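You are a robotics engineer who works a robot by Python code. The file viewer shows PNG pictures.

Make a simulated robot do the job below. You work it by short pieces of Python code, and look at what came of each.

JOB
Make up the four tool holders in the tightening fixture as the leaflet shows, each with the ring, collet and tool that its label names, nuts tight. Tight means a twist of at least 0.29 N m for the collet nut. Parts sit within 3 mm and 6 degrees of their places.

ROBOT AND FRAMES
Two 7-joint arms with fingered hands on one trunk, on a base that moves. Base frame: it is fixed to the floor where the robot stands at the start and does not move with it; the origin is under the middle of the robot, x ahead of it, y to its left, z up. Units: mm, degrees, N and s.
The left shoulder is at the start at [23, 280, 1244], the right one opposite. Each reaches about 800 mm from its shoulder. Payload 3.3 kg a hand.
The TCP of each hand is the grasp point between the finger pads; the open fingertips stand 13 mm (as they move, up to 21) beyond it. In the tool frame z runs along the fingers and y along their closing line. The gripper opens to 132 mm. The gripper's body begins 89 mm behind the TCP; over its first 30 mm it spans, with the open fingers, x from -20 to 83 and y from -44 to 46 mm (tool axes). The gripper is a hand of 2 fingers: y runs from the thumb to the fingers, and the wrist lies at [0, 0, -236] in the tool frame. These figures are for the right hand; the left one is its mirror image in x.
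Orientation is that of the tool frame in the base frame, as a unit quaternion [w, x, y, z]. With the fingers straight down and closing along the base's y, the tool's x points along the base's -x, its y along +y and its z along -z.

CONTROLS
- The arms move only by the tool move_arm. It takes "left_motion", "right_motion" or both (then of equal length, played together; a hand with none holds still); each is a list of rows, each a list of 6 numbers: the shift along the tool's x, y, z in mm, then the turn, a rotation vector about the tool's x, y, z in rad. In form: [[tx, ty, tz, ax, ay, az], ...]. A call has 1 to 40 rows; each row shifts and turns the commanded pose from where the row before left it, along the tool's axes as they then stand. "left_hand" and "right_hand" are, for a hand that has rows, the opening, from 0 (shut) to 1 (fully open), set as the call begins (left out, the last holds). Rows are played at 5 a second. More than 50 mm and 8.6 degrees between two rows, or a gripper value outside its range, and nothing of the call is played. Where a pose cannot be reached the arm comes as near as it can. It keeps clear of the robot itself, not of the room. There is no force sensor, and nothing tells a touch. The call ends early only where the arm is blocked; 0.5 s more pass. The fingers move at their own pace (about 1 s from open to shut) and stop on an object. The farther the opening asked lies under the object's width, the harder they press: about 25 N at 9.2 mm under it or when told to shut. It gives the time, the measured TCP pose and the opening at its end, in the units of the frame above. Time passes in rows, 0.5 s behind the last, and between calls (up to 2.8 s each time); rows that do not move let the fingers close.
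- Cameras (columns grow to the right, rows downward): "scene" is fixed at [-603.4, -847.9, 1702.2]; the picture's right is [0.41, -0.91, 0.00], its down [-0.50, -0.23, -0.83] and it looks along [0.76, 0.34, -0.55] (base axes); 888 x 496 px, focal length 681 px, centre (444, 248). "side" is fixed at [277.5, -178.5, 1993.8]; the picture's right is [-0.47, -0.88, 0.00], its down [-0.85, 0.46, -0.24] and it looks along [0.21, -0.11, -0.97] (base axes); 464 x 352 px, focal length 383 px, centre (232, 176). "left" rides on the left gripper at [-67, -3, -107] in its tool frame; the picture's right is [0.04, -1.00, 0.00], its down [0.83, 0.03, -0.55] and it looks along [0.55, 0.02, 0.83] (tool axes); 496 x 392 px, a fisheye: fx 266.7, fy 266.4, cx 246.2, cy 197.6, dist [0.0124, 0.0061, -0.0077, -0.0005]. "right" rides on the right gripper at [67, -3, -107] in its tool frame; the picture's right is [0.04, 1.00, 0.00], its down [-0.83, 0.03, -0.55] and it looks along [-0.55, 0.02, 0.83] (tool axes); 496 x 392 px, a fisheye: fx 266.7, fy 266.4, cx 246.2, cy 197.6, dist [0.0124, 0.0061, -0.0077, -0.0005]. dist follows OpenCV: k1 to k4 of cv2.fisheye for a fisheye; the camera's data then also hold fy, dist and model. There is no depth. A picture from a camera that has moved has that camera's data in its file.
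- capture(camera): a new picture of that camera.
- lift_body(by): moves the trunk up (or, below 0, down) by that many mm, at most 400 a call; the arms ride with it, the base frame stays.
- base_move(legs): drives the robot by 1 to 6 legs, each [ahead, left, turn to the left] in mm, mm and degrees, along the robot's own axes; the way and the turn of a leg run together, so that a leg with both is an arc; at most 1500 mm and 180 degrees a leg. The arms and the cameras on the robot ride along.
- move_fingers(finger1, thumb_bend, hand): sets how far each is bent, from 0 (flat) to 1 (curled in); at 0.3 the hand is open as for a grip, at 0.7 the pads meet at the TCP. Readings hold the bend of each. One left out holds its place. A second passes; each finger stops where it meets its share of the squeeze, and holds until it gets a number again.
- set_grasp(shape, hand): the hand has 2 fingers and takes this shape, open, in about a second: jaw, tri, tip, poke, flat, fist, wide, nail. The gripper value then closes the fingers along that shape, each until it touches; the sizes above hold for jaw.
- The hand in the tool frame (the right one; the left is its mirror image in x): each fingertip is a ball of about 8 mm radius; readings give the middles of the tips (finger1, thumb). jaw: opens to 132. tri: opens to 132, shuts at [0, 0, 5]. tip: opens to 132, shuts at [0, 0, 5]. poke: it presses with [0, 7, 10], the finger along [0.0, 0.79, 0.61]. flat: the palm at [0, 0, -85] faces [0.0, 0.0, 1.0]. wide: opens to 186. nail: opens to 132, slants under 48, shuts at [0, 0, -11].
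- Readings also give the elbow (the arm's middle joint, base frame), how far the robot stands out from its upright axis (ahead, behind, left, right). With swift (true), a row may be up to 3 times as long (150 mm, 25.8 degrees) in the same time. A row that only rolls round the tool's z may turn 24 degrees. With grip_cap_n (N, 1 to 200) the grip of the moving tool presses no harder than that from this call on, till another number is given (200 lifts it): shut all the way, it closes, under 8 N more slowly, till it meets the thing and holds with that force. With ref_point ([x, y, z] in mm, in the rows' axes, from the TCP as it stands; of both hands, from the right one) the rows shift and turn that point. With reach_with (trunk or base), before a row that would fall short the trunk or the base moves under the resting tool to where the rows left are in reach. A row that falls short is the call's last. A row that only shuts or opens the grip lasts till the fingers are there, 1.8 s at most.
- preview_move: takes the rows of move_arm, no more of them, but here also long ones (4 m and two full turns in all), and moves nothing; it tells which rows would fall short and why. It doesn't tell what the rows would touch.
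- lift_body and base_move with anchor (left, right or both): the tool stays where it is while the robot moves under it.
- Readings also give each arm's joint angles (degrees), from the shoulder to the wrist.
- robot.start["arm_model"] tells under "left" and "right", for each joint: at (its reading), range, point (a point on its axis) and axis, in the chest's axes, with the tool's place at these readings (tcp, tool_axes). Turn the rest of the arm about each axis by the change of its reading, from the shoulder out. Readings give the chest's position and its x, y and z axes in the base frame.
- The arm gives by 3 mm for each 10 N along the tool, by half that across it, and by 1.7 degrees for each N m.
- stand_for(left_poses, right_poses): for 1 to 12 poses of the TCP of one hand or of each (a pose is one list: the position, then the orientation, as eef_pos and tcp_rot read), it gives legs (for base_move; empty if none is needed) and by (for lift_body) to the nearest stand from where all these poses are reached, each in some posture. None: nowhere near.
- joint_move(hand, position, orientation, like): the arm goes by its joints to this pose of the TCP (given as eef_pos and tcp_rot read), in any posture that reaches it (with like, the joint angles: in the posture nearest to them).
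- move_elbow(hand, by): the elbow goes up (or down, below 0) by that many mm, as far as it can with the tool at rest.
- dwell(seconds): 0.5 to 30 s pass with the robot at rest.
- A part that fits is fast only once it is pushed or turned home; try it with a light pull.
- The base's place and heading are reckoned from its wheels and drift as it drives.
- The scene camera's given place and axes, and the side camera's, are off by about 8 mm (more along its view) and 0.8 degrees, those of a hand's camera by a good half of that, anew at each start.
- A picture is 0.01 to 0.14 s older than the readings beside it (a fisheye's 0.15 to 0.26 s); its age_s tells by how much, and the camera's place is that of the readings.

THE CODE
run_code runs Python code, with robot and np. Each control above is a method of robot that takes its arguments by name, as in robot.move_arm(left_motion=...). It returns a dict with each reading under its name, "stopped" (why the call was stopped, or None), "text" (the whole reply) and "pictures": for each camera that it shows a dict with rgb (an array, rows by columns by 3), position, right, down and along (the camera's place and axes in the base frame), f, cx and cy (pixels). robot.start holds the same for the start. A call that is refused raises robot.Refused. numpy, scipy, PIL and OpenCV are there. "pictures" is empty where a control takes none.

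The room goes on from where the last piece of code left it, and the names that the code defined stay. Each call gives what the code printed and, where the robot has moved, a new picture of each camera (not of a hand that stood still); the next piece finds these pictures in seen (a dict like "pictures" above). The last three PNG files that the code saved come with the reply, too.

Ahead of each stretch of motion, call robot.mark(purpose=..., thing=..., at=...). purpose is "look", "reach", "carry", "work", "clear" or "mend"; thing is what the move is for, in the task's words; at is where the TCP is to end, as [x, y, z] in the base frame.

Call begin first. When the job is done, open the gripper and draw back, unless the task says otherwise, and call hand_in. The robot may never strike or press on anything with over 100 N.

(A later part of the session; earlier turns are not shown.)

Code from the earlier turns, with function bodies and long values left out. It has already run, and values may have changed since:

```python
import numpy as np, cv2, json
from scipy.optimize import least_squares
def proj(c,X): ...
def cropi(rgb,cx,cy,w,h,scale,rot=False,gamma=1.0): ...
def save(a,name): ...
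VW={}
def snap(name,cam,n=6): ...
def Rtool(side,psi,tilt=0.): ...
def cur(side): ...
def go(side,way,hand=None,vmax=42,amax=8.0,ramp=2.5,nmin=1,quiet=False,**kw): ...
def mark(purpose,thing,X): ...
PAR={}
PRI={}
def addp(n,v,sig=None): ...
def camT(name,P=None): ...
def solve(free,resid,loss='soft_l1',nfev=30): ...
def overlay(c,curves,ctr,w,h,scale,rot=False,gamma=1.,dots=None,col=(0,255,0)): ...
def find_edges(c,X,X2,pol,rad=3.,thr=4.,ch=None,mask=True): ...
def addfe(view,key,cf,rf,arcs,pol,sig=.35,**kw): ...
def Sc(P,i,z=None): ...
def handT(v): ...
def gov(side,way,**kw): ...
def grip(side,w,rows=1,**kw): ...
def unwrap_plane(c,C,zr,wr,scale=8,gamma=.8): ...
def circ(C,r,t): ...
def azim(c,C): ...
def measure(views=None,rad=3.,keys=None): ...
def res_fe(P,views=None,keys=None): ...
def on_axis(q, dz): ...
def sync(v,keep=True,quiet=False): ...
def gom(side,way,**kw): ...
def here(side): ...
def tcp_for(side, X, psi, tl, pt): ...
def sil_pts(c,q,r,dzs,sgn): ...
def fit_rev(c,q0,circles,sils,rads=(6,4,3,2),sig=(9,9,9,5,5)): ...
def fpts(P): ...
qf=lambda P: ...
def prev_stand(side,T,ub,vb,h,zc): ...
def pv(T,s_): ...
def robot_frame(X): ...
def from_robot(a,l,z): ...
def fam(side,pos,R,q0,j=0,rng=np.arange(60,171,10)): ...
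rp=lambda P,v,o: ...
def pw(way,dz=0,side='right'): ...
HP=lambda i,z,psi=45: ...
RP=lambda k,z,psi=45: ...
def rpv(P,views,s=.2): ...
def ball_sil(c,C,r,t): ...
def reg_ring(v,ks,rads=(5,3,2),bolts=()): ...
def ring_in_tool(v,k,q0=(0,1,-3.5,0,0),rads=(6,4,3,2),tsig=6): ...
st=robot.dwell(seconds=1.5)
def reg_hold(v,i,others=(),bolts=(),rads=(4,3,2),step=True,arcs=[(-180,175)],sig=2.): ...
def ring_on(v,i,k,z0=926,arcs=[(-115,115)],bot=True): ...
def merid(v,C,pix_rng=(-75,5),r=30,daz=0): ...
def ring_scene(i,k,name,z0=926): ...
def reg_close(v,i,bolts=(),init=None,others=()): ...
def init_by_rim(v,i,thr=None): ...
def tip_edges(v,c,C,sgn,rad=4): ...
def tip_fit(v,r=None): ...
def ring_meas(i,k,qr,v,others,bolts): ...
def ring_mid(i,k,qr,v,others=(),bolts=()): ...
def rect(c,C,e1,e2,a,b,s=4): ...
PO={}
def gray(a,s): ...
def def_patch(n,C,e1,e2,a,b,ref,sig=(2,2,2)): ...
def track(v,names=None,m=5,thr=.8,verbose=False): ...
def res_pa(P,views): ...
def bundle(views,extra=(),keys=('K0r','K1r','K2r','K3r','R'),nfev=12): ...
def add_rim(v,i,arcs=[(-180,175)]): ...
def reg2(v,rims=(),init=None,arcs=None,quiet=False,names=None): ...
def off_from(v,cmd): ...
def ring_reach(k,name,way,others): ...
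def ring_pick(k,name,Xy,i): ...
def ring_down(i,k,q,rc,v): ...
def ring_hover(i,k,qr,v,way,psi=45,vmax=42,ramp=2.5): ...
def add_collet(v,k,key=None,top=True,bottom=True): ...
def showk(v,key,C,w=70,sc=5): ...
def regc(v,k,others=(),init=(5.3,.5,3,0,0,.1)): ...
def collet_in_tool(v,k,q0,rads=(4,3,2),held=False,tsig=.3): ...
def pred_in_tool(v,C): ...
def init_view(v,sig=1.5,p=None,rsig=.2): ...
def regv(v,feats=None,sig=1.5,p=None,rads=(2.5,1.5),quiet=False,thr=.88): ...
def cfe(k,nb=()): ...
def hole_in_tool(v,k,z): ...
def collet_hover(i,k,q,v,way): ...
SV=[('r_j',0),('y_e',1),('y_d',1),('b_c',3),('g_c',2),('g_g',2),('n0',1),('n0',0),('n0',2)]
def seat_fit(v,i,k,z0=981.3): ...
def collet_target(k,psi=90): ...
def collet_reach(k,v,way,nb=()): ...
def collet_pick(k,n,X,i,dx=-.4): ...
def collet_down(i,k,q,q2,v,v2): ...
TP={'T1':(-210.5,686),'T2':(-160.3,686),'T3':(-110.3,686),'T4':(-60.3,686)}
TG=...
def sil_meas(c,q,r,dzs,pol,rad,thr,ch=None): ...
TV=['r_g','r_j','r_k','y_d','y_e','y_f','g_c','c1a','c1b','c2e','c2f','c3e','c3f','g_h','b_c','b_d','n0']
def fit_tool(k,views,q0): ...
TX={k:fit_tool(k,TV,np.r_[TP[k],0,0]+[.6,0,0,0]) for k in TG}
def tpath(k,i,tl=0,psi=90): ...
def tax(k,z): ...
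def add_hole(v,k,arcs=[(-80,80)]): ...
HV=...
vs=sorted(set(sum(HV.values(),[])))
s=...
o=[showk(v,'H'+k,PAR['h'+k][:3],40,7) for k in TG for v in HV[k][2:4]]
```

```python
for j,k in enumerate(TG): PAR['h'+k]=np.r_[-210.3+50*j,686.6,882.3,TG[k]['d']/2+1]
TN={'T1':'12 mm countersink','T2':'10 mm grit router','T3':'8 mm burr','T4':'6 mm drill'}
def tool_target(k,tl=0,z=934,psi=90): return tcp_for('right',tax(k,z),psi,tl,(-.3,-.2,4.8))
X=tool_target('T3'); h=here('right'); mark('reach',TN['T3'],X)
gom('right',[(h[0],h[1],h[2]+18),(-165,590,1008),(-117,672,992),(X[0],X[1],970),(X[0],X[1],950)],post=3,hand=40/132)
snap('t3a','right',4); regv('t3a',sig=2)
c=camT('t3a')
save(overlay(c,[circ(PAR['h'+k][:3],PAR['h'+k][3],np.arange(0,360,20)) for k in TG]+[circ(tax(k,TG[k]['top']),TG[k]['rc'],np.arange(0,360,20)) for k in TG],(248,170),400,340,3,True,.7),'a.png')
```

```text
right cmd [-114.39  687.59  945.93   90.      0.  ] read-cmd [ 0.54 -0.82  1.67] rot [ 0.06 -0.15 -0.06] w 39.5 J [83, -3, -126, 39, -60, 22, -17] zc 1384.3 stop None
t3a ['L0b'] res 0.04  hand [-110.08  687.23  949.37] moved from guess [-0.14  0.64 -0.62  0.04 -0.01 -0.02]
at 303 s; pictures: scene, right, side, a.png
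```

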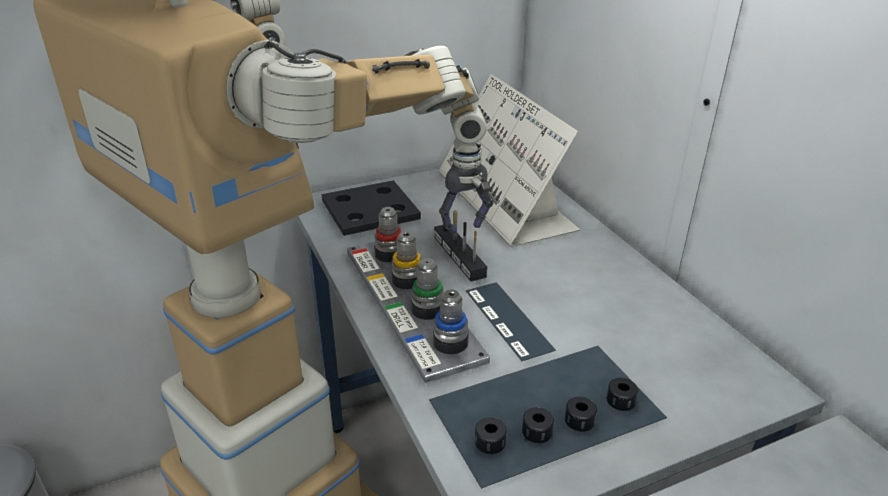

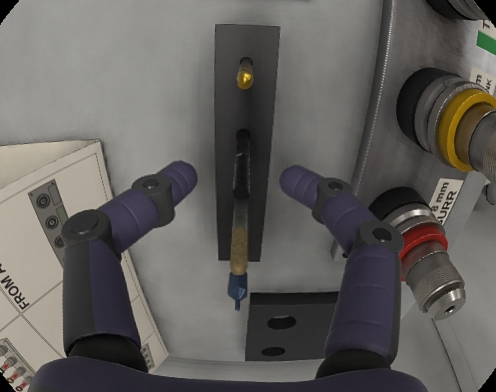

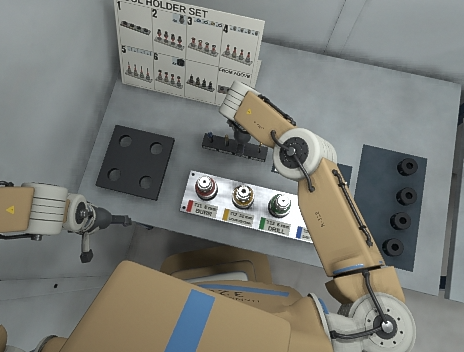

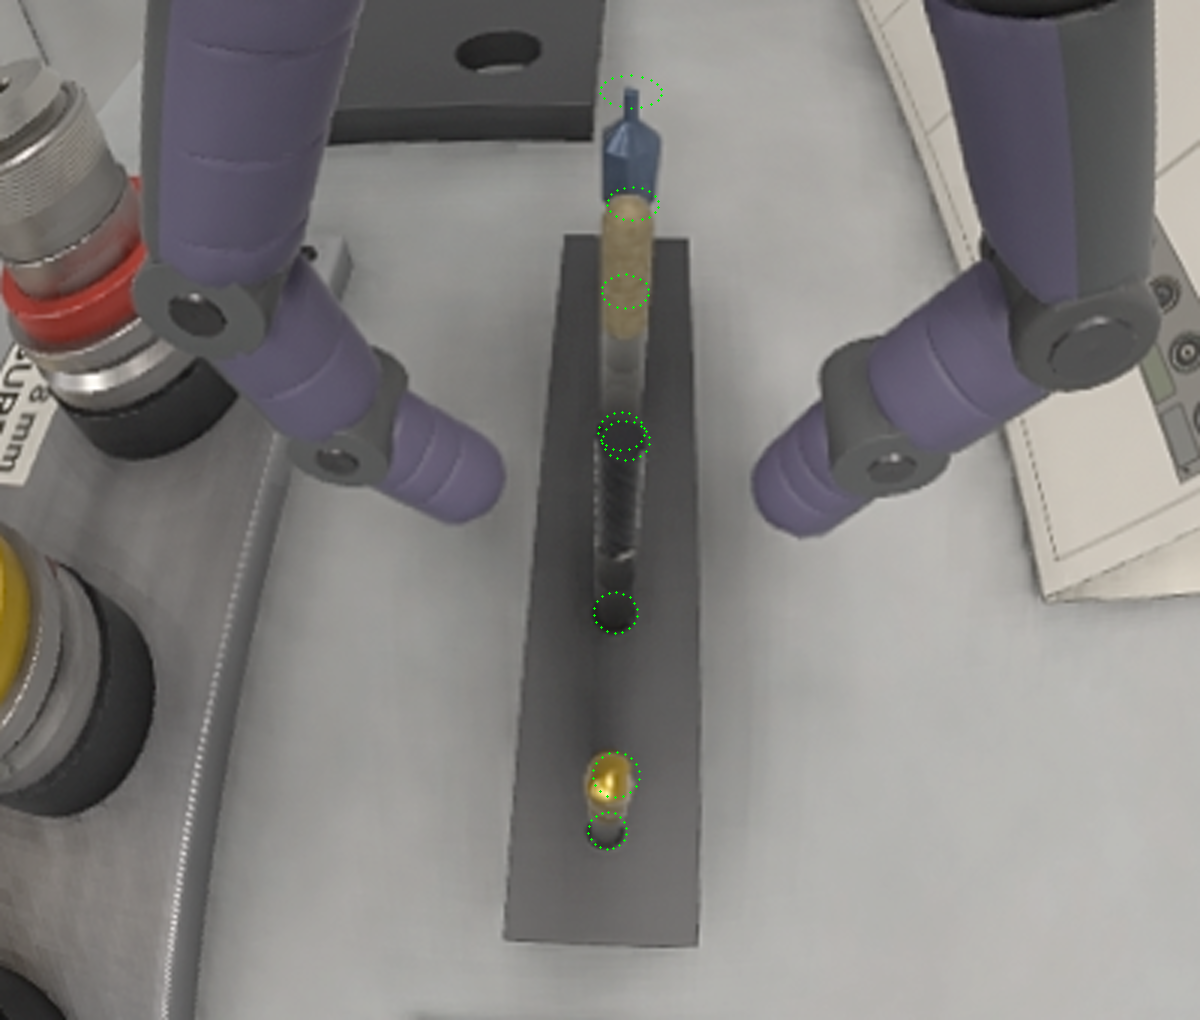

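```python
addp('rack',[-235.3,-35.3,666.6,706.6,882.3,852.4],[1,1,1,1,.5,.5])
LF={}
def rack_lines(P,cpos):
    u0,u1,v0,v1,zt,zb=P['rack']; L={}
    for key,A,B,o in (('l',(u0,v0+3),(u0,v1-3),(-1,0)),('r',(u1,v0+3),(u1,v1-3),(1,0)),('n',(u0+3,v0),(u1-3,v0),(0,-1)),('f',(u0+3,v1),(u1-3,v1),(0,1))):
        front=(cpos[:2]-A)@np.array(o,float)>0; z=zb if front else zt
        L[key]=(np.r_[A,z],np.r_[B,z],np.r_[o,0.])
    return L
def meas_rack(v,rad):
    c=camT(v); M=[]
    for key,(A,B,o) in rack_lines(PAR,c['position']).items():
        s=np.linspace(0,1,max(8,int(np.linalg.norm(B-A)/3))); X=A+s[:,None]*(B-A)
        if ((X-c['position'])@c['R'][:,2]).min()<10: continue
        ok,p,n=find_edges(c,X,X+.3*o,1,rad,25)
        if ok.sum()>=3: M.append((key,s[ok],p[ok],n[ok]))
    LF[v]=(c['position'].copy(),M)
def res_rack(P,views,sg=.45):
    out=[np.zeros(0)]
    for v in views:
        if v not in LF: continue
        cp,M=LF[v]; L=rack_lines(P,cp); c=camT(v,P)
        for key,s,p,n in M: A,B,o=L[key]; out.append(((proj(c,A+s[:,None]*(B-A))-p)*n).sum(1)/sg)
    return np.concatenate(out)
RV=['r_g','r_j','r_k','y_d','y_e','y_f','g_c','c1a','c2e','c2f','c3e','c3f','n0','g_g','c4f','c2a','c3a']
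for rad in (3,1.5):
    for v in RV: meas_rack(v,rad)
    s=solve(['rack'],lambda P:res_rack(P,RV))
print(PAR['rack'],s,np.median(np.abs(res_rack(PAR,RV)))*.45)
# leaflet plane from matched points
sift=cv2.SIFT_create(); pts3=[]
def feats(v):
    g=cv2.resize(cv2.cvtColor(VW[v]['rgb'],cv2.COLOR_RGB2GRAY),None,fx=2,fy=2,interpolation=cv2.INTER_CUBIC); return g
def plane_score(x,views):
    n=np.array([np.sin(x[2]),-np.cos(x[1])*np.cos(x[2]),np.sin(x[1])*np.cos(x[2])]); e1=np.cross([0,0,1],n); e1/=np.linalg.norm(e1); e2=np.cross(n,e1); return np.array([-260,x[0],930.]),e1,e2
best=None
for v0_ in np.arange(840,930,3.):
  for el in np.radians(np.arange(15,60,5.)):
    C,e1,e2=plane_score([v0_,el,0],None)
    a=gray(rect(camT('n0'),C,e1,e2,90,50,1)[0],1); sc=0
    for v in ('y_e','r_j','c3f'):
        im,ok=rect(camT(v),C,e1,e2,90,50,1); b=gray(im,1); m=ok&(cv2.blur(b,(9,9))>95)
        if m.sum()>1500: sc+=np.corrcoef((a-cv2.blur(a,(11,11)))[m],(b-cv2.blur(b,(11,11)))[m])[0,1]
    if best is None or sc>best[0]: best=(sc,v0_,el)
print(best[0],best[1],np.degrees(best[2]))
C,e1,e2=plane_score([best[1],best[2],0],None)
save(np.vstack([np.hstack([rect(camT(v),C+30*e2,e1,e2,130,110,2)[0] for v in vs]) for vs in (('n0','y_e','r_j'),('c3f','t3a','c2f'))]),'a.png')
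```

```text
[-235.55  -35.25  667.11  706.82  881.5   851.89] {'rack': array([0.07, 0.05, 0.03, 0.04, 0.06, 0.06])} 0.13104029943144946
2.4274422462659486 855.0 29.999999999999996
at 303 s; pictures: a.png
```

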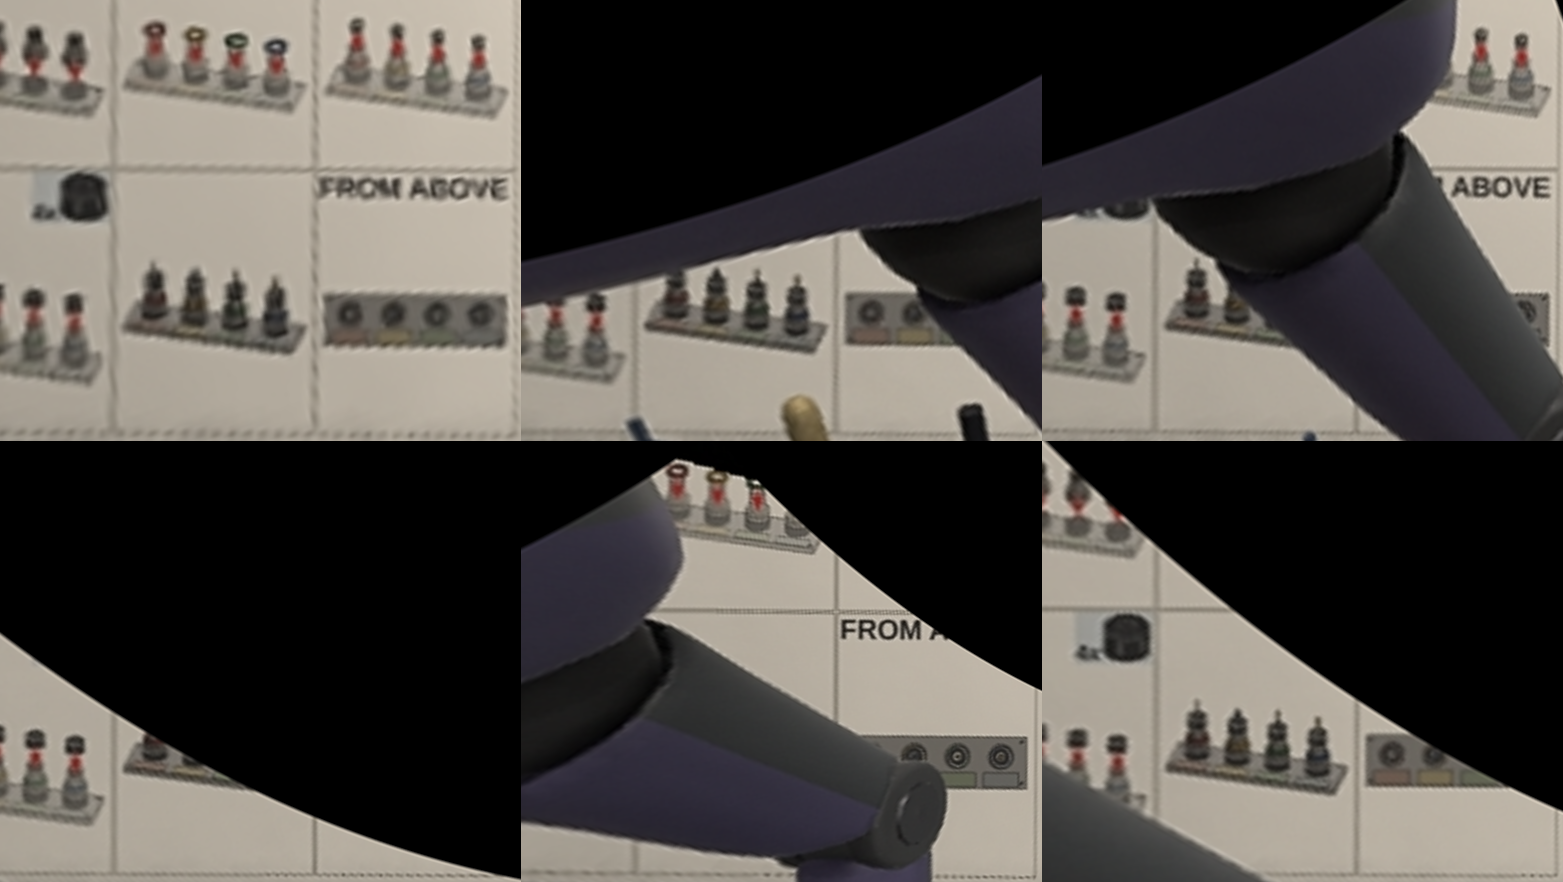

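```python
C0=C+30*e2; nn=[]
for j,(a_,b_,ha,hb) in enumerate([(100,-49,24,17),(55,-49,24,17),(-1,-45,24,24),(-44,-40,24,24),(50,16,24,11),(100,16,24,11),(-102,-57,22,26),(-94,11,20,16),(-1,75,24,22),(100,74,24,24)]):
    def_patch('F%d'%j,C0+a_*e1+b_*e2,e1,e2,ha,hb,'n0',(3,3,3)); nn.append('F%d'%j)
vs=['n0','r_g','r_j','r_k','r_o','y_d','y_e','y_f','g_c','g_g','g_h','c2e','c2f','c3e','c3f','c4e','c4f','b_c']
for v in vs: track(v,nn,thr=.88)
s=solve(['p'+n for n in nn],lambda P:res_pa(P,vs)); print({k:(np.round(s[k],1).tolist(),sum(1 for a in PO if a[1]==k[1:])) for k in s})
for k in TG: PAR['h'+k][1:3]=(686.8,881.7)
def reg_rack(v,sig=2,holes=()):
    init_view(v,sig)
    for j,rad in enumerate((4,2.5,1.5)):
        got=track(v,m=(6,4,3)[j],thr=.88); meas_rack(v,rad); s=solve(['v_'+v],lambda P:np.r_[res_pa(P,[v]),res_rack(P,[v],.7)])
    print(v,got,'res',np.round(np.median(np.abs(res_pa(PAR,[v]))),2) if got else '',np.round(np.median(np.abs(res_rack(PAR,[v],1))),2),'hand',handT(v)[0],'moved',PAR['v_'+v]-PRI['v_'+v],'sd',s['v_'+v][:3])
reg_rack('t3a'); sync('t3a'); print('to go',Rtool('right',90).T@(X-handT('t3a')[0]))
def show_tools(v,ctr=(242,170),w=200,h=260,sc=4):
    c=camT(v); cu=[circ(PAR['h'+k][:3],PAR['h'+k][3],np.arange(0,360,20)) for k in TG]
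    for k in TG:
        q=np.r_[TX[k][:2],935,TX[k][2:4]]
        for sg in (1,-1): cu.append(sil_pts(c,q,TX[k][4],np.arange(TG[k]['zs'],TG[k]['top'],4.)-935,sg)[0])
    return overlay(c,cu,ctr,w,h,sc,True,.7,dots=np.concatenate([m[2] for m in LF[v][1]]))
save(show_tools('t3a',(242,165),160,300,4),'a.png')
```

```text
{'pF0': ([0.3, 0.3, 0.2], 6), 'pF1': ([0.3, 0.4, 0.3], 7), 'pF2': ([0.4, 0.5, 0.3], 8), 'pF3': ([0.5, 0.5, 0.3], 6), 'pF4': ([0.4, 0.7, 0.5], 2), 'pF5': ([0.2, 0.6, 0.3], 5), 'pF6': ([0.5, 0.6, 0.4], 7), 'pF7': ([0.6, 0.6, 0.3], 5), 'pF8': ([1.2, 2.4, 1.5], 1), 'pF9': ([0.2, 0.7, 0.3], 3)}
t3a ['L0b', 'F0'] res 0.63 0.18 hand [-109.98  688.1   949.38] moved [ 0.05  1.72 -0.67 -0.02  0.04  0.06] sd [0.48 0.28 0.38]
sync t3a hand [-109.98  688.1   949.38] OFF [4.41 0.51 3.45] rot [0.03 0.14 0.11]
to go [ 0.03  1.62 10.58]
at 303 s; pictures: a.png
```

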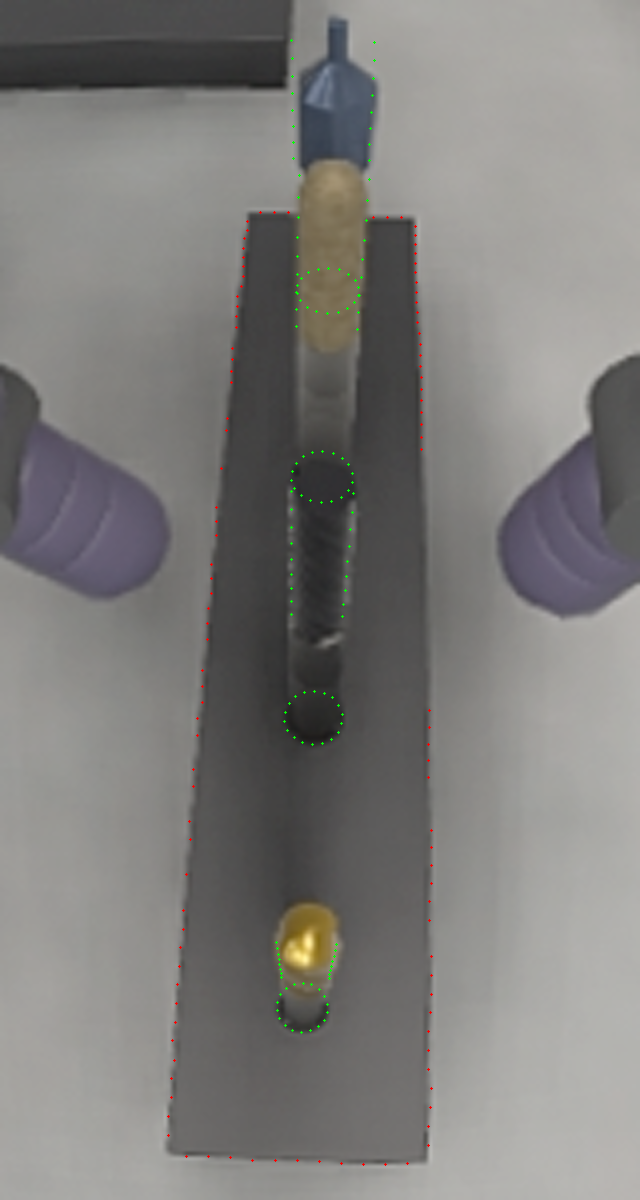

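```python
gov('right',[(X[0],X[1],943),tuple(X)],hand=26/132,vmax=6,post=2)
snap('t3b','right',4); reg_rack('t3b',1.); p,R=handT('t3b'); print('tool in hand',R.T@(tax('T3',934)-p),st['right_fingertips'])
f,d=tip_fit('t3b'); print(f)
save(show_tools('t3b',(242,175),140,160,6),'a.png')
```

```text
right cmd [-114.36  685.97  935.35   90.      0.  ] read-cmd [ 2.7  -2.08  1.15] rot [ 0.06 -0.15 -0.06] w 26.0 J [82, -3, -127, 38, -59, 22, -17] zc 1384.3 stop None
t3b ['L0b', 'F0'] res 0.72 0.16 hand [-108.89  685.71  939.23] moved [ 1.14 -0.7   0.38 -0.01  0.05  0.05] sd [0.38 0.22 0.3 ]
tool in hand [-1.34 -0.97  5.23] [[0.0, 19.5, 5.0], [0.1, -22.0, 5.0]]
[[  0.15  20.45   7.92   0.16  25.  ]
 [ -0.25 -22.37   8.85   0.16  29.  ]]
at 305 s; pictures: scene, right, side, a.png
```

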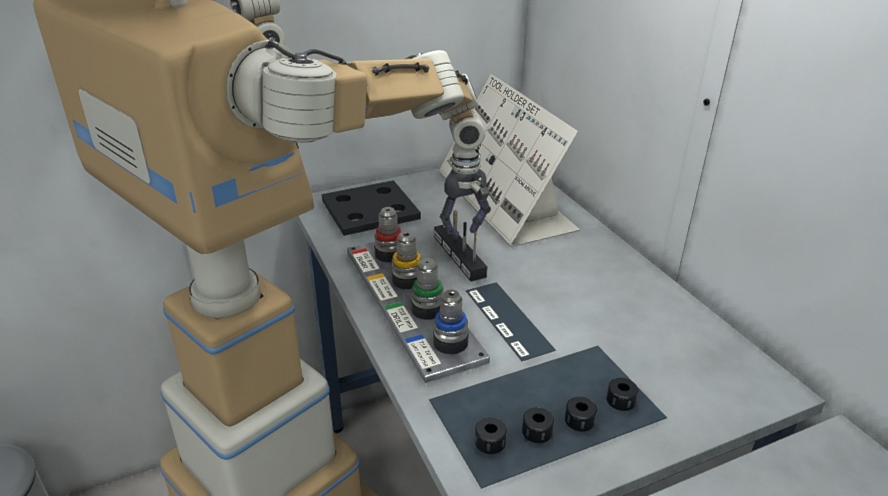

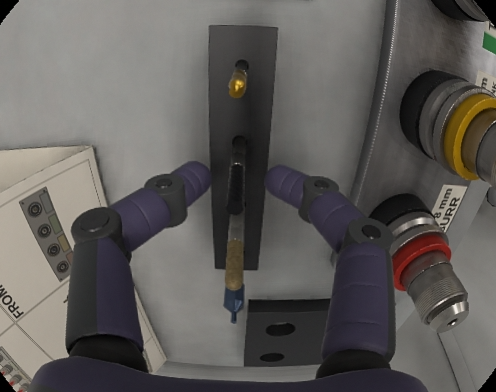

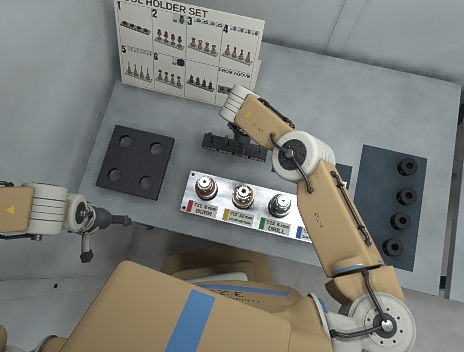

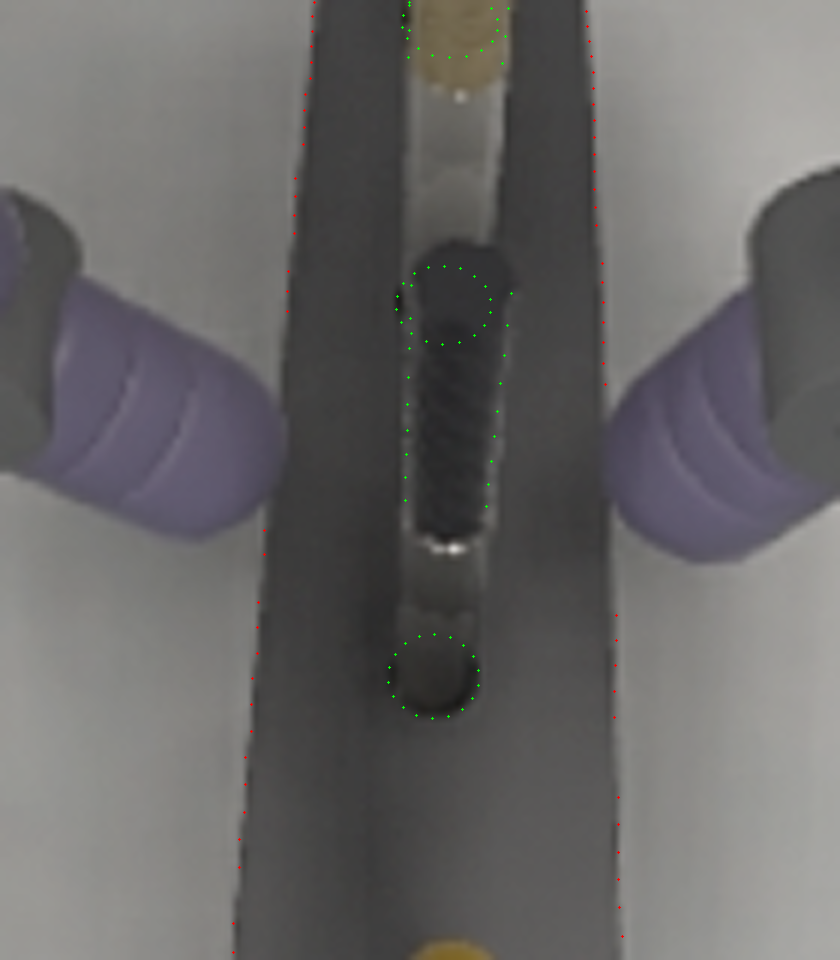

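```python
def nudge(d,post=2):
    h=cur('right'); go('right',[tuple(h[:3]+np.array(d,float))],post=post,quiet=True)
sync('t3b',keep=False,quiet=True); nudge([-1.1,0,0])
snap('t3c','right',4); reg_rack('t3c',.7); p,R=handT('t3c'); t=R.T@(tax('T3',934)-p); print('tool in hand',t)
if abs(t[0]+.2)<.6:
    grip('right',0,2,grip_cap_n=12); print(st['right_fingertips']); snap('t3d','right',4)
    save(np.hstack([cropi(VW[v]['rgb'],240,180,100,130,7,True,.6) for v in ('t3c','t3d')]),'a.png')
```

```text
t3c ['L0b', 'F0'] res 0.68 0.21 hand [-110.68  685.11  938.51] moved [-0.5  -0.48 -0.83 -0.03  0.1   0.06] sd [0.35 0.21 0.28]
tool in hand [ 0.46 -1.58  4.51]
at 305 s; pictures: scene, side
```

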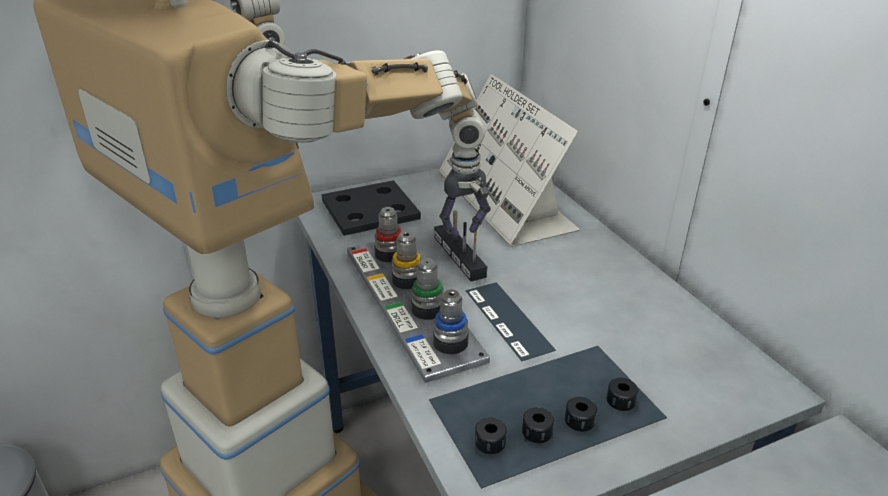

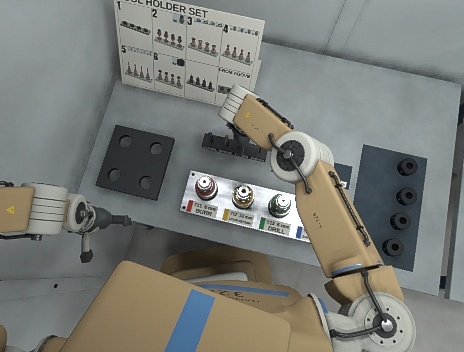

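```python
grip('right',0,2,grip_cap_n=12); print(st['right_fingertips']); snap('t3d','right',4); reg_rack('t3d',.7)
save(np.hstack([cropi(VW[v]['rgb'],240,180,100,130,7,True,.6) for v in ('t3c','t3d')]),'a.png')
```

```text
right cmd [-115.46  685.97  935.35   90.      0.  ] read-cmd [ 1.58 -1.12  0.45] rot [-0.05 -0.1  -0.06] w 4.2 J [82, -4, -128, 37, -59, 22, -17] zc 1384.3 stop None
[[-0.6, 9.4, 4.6], [0.3, -10.1, 4.6]]
t3d ['L0b', 'F0', 'F1'] res 0.5 0.23 hand [-110.34  685.23  938.57] moved [-0.24 -0.39 -0.73 -0.02  0.06  0.05] sd [0.33 0.19 0.27]
at 307 s; pictures: scene, right, side, a.png
```

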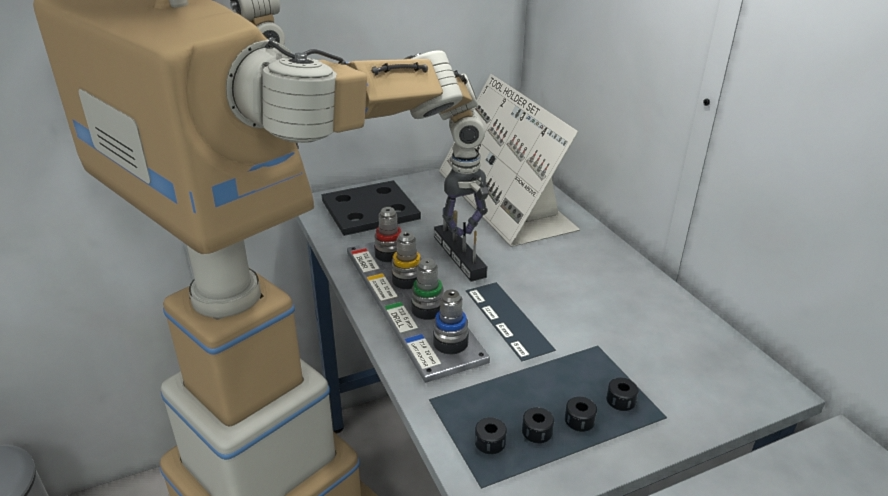

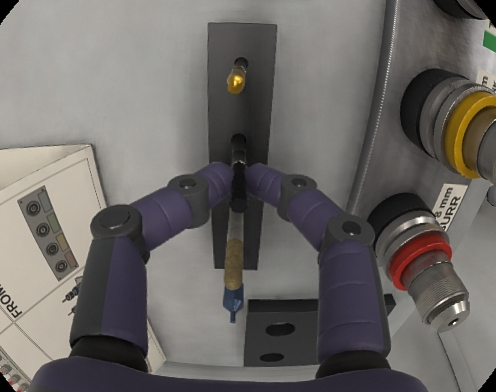

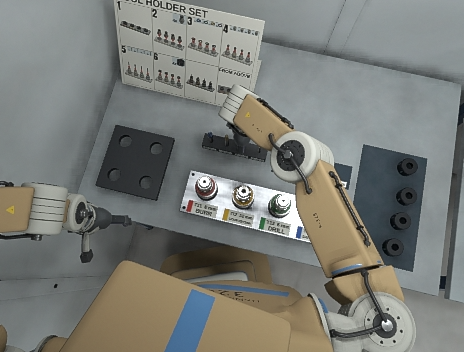

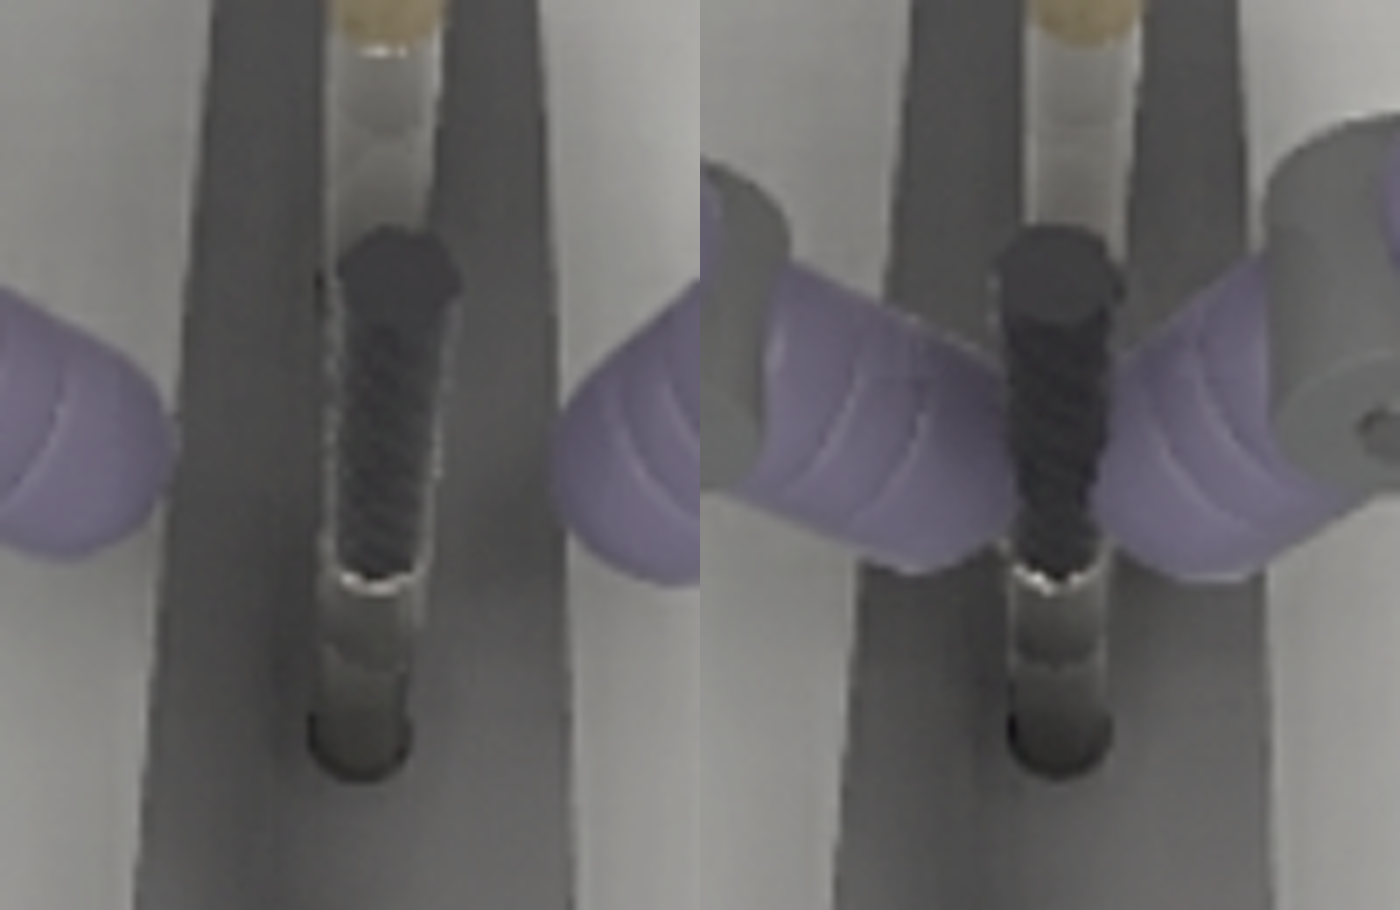

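```python
mark('carry',TN['T3'],HP(0,1005)); h=here('right')
gov('right',[(h[0],h[1]+.8,h[2]+20),(h[0],h[1]+1.2,h[2]+40)],vmax=9,post=1); print(st['right_fingertips'])
snap('t3e','right',5); reg_rack('t3e',1.); s=snap('s_t3e','scene',10); s['cam']='sc'; s['stand']=0
save(np.hstack([cropi(VW[v]['rgb'],240,170,100,130,7,True,.6) for v in ('t3d','t3e')]),'a.png')
save(np.hstack([unwrap_plane(camT(v),tax('T3',930),(870,1010),20,7) for v in ('s_c3f','s_t3e','t3e')]),'b.png')
```

```text
right cmd [-115.46  687.17  975.35   90.      0.  ] read-cmd [2.41 0.04 0.85] rot [ 0.06 -0.15 -0.06] w 0.0 J [88, 0, -123, 46, -63, 20, -16] zc 1384.3 stop None
[[-0.2, 4.2, 5.2], [-0.6, -5.9, 3.2]]
t3e ['L0b', 'F0', 'F1'] res 0.36 0.19 hand [-110.16  686.38  979.13] moved [-0.06 -0.49 -0.16 -0.01  0.06  0.02] sd [0.47 0.29 0.33]
at 309 s; pictures: scene, right, side, a.png, b.png
```

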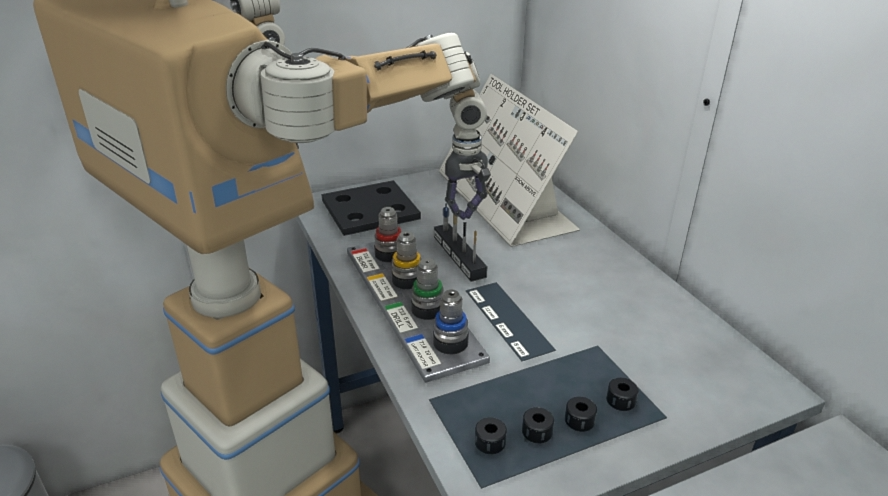

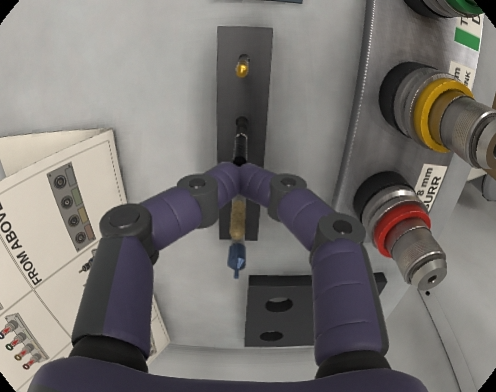

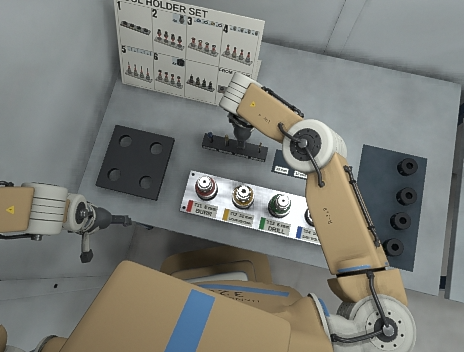

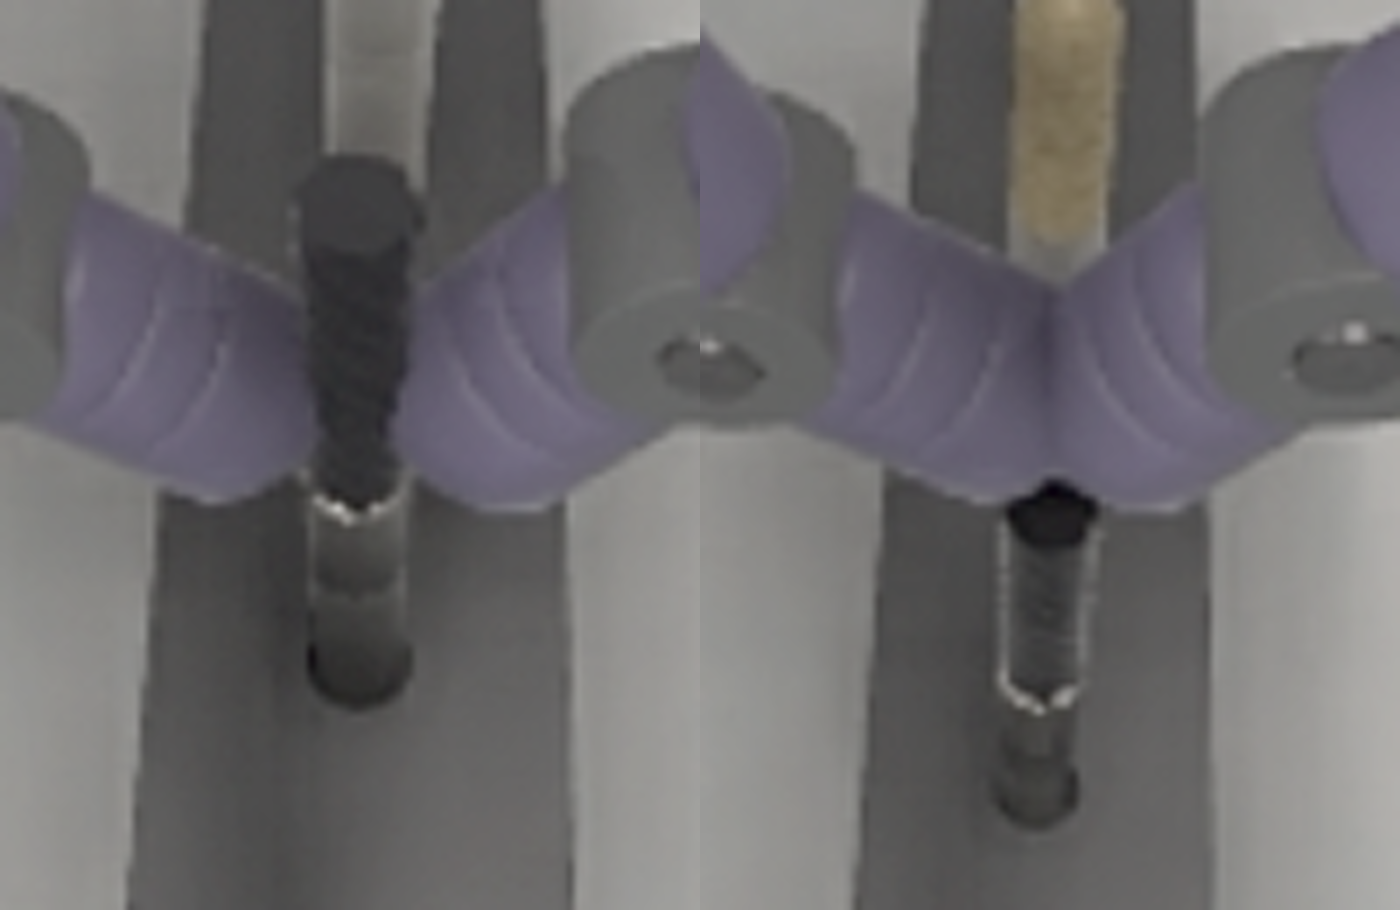

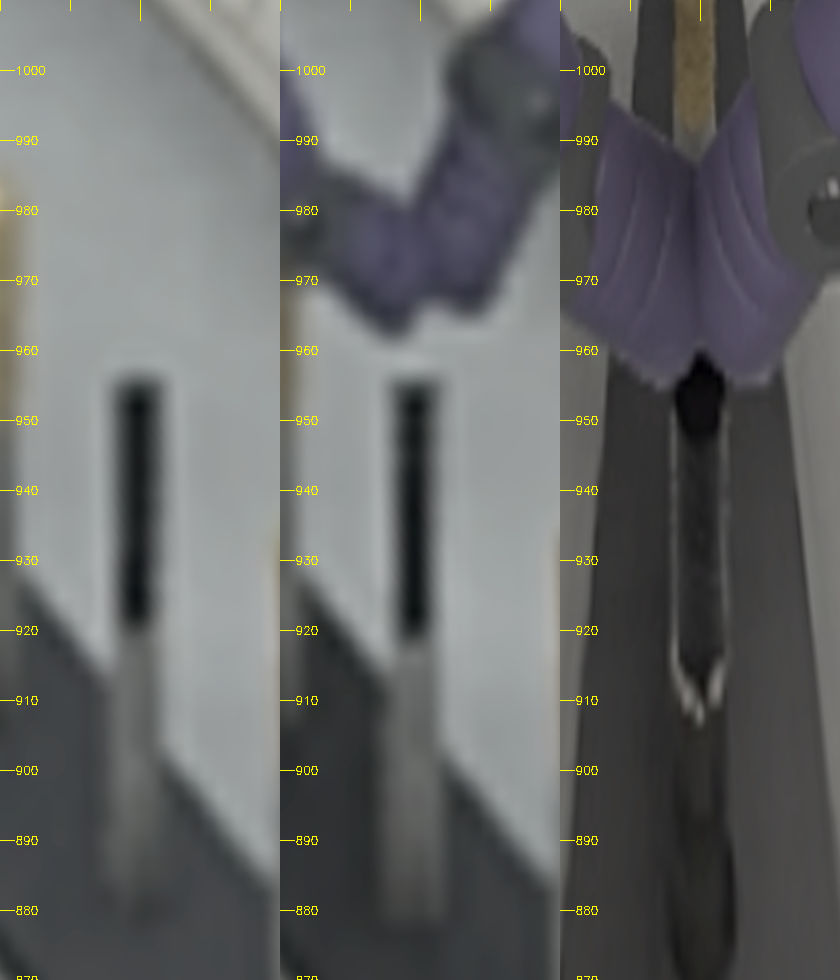

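```python
def top_fit(v,k,z=None):
    """where the tool's top is, in the table frame, with its height known"""
    c=camT(v); z=z or TG[k]['top']
    q,e,cu,dots=fit_rev(c,np.r_[tax(k,z),0,0],[(0,TG[k]['rc'],[(110,250)],1,6,.35)],[],(5,3,2),sig=(3,3,.01,.01,.01)); return q,e,cu,dots
for v in ('t3a','t3b','t3c','t3d'): q,e,cu,dots=top_fit(v,'T3'); print(v,q[:2],e)
sync('t3e',keep=False)
X=tcp_for('right',tax('T3',934)+[.9,-.7,0],90,0,(-.7,0,4.8)); mark('mend',TN['T3'],X)
gov('right',[(X[0],X[1],968),(X[0],X[1],945),tuple(X)],hand=28/132,pre=1,vmax=10,post=2)
snap('t3f','right',4); reg_rack('t3f',1.); q,e,cu,dots=top_fit('t3f','T3'); p,R=handT('t3f'); print(q[:2],e,'top in hand',R.T@(q[:3]-p))
save(overlay(camT('t3f'),cu+[circ(PAR['hT3'][:3],5,np.arange(0,360,15))],(240,175),100,130,7,True,.6,dots),'a.png')
```

```text
t3a [-110.93  686.55] 0.08
t3b [-110.23  686.75] 0.33
t3c [-110.12  686.7 ] 0.62
t3d [-110.11  684.51] 0.31
sync t3e hand [-110.16  686.38  979.13] OFF [ 5.3  -0.79  3.78] rot [0.04 0.16 0.07]
right cmd [-113.94  686.78  935.02   90.      0.  ] read-cmd [ 2.57 -0.07  0.38] rot [-0.05 -0.1  -0.06] w 26.6 J [81, -3, -127, 37, -59, 22, -18] zc 1384.3 stop None
t3f ['L0b', 'F0'] res 0.5 0.2 hand [-108.6   686.4   937.98] moved [ 0.15  0.49 -0.88 -0.01  0.05  0.06] sd [0.38 0.22 0.3 ]
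[-109.56  686.17] 0.13 top in hand [ -1.01   0.21 -18.02]
at 312 s; pictures: scene, right, side, a.png
```

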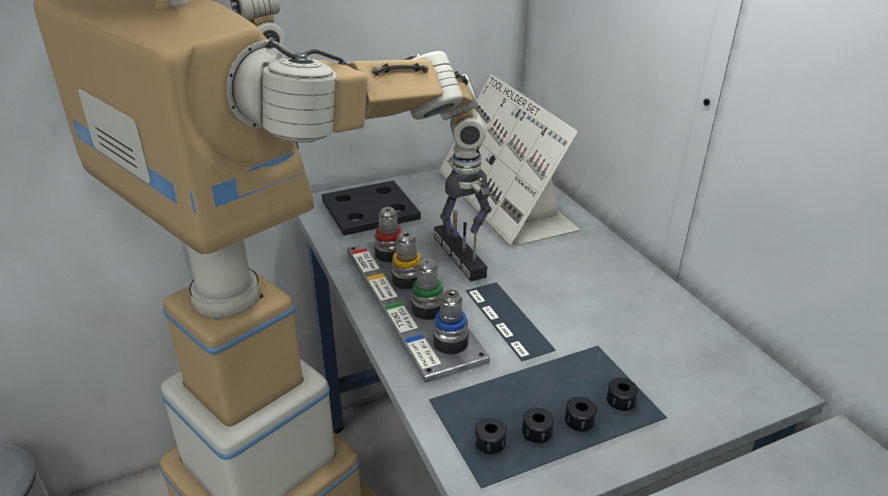

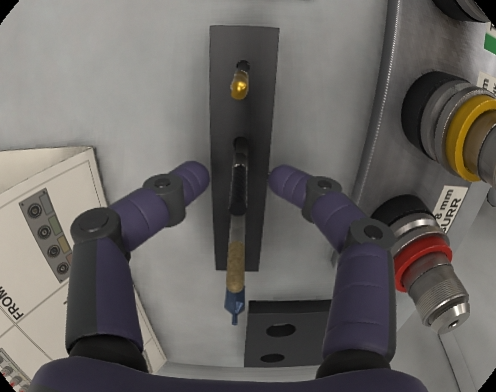

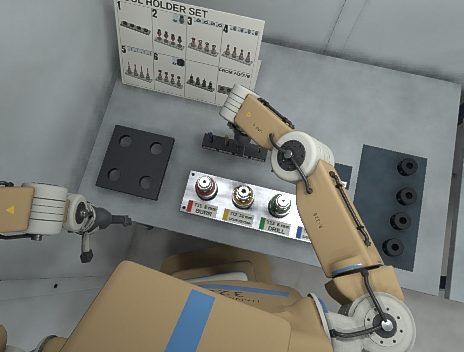

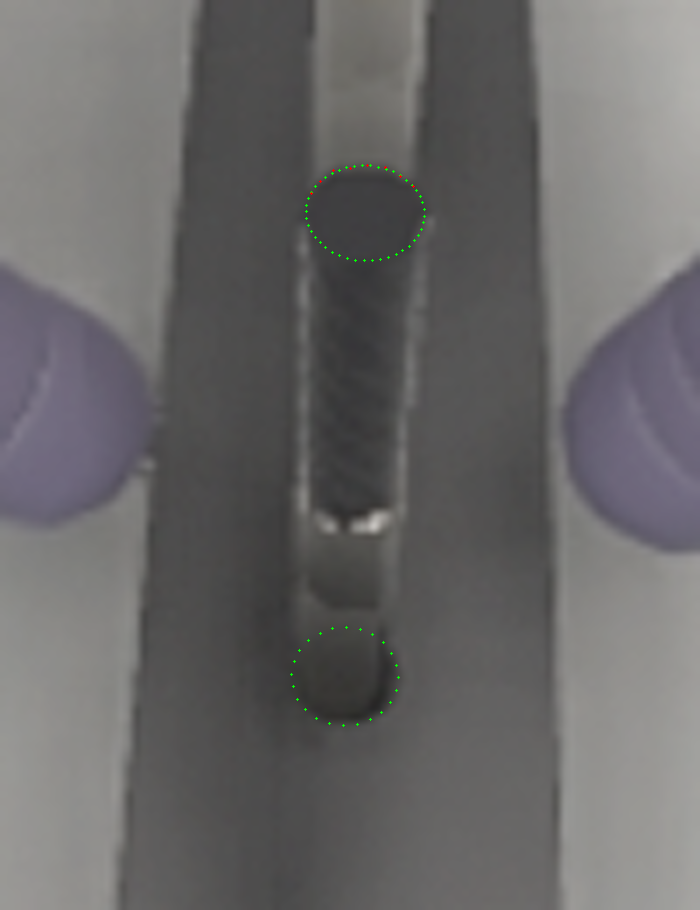

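```python
grip('right',0,2,grip_cap_n=6); print(st['right_fingertips']); snap('t3g','right',3)
h=cur('right'); go('right',[(h[0],h[1],h[2]+6)],vmax=3,post=1); print(st['right_fingertips']); snap('t3h','right',3)
save(np.hstack([cropi(VW[v]['rgb'],240,175,70,130,7,True,.6) for v in ('t3f','t3g','t3h')]),'a.png')
```

```text
right cmd [-113.94  686.78  935.02   90.      0.  ] read-cmd [ 2.57 -0.07  0.28] rot [-0.05 -0.1  -0.06] w 1.8 J [81, -3, -127, 37, -59, 22, -18] zc 1384.3 stop None
[[-0.2, 9.8, 5.8], [-0.5, -10.8, 4.7]]
right cmd [-113.94  686.78  941.02   90.      0.  ] read-cmd [ 1.49 -0.51  0.28] rot [ 0.06 -0.15 -0.06] w 1.2 J [82, -3, -126, 38, -60, 22, -18] zc 1384.3 stop None
[[-0.2, 9.8, 5.8], [-0.5, -10.8, 4.7]]
at 315 s; pictures: scene, right, side, a.png
```

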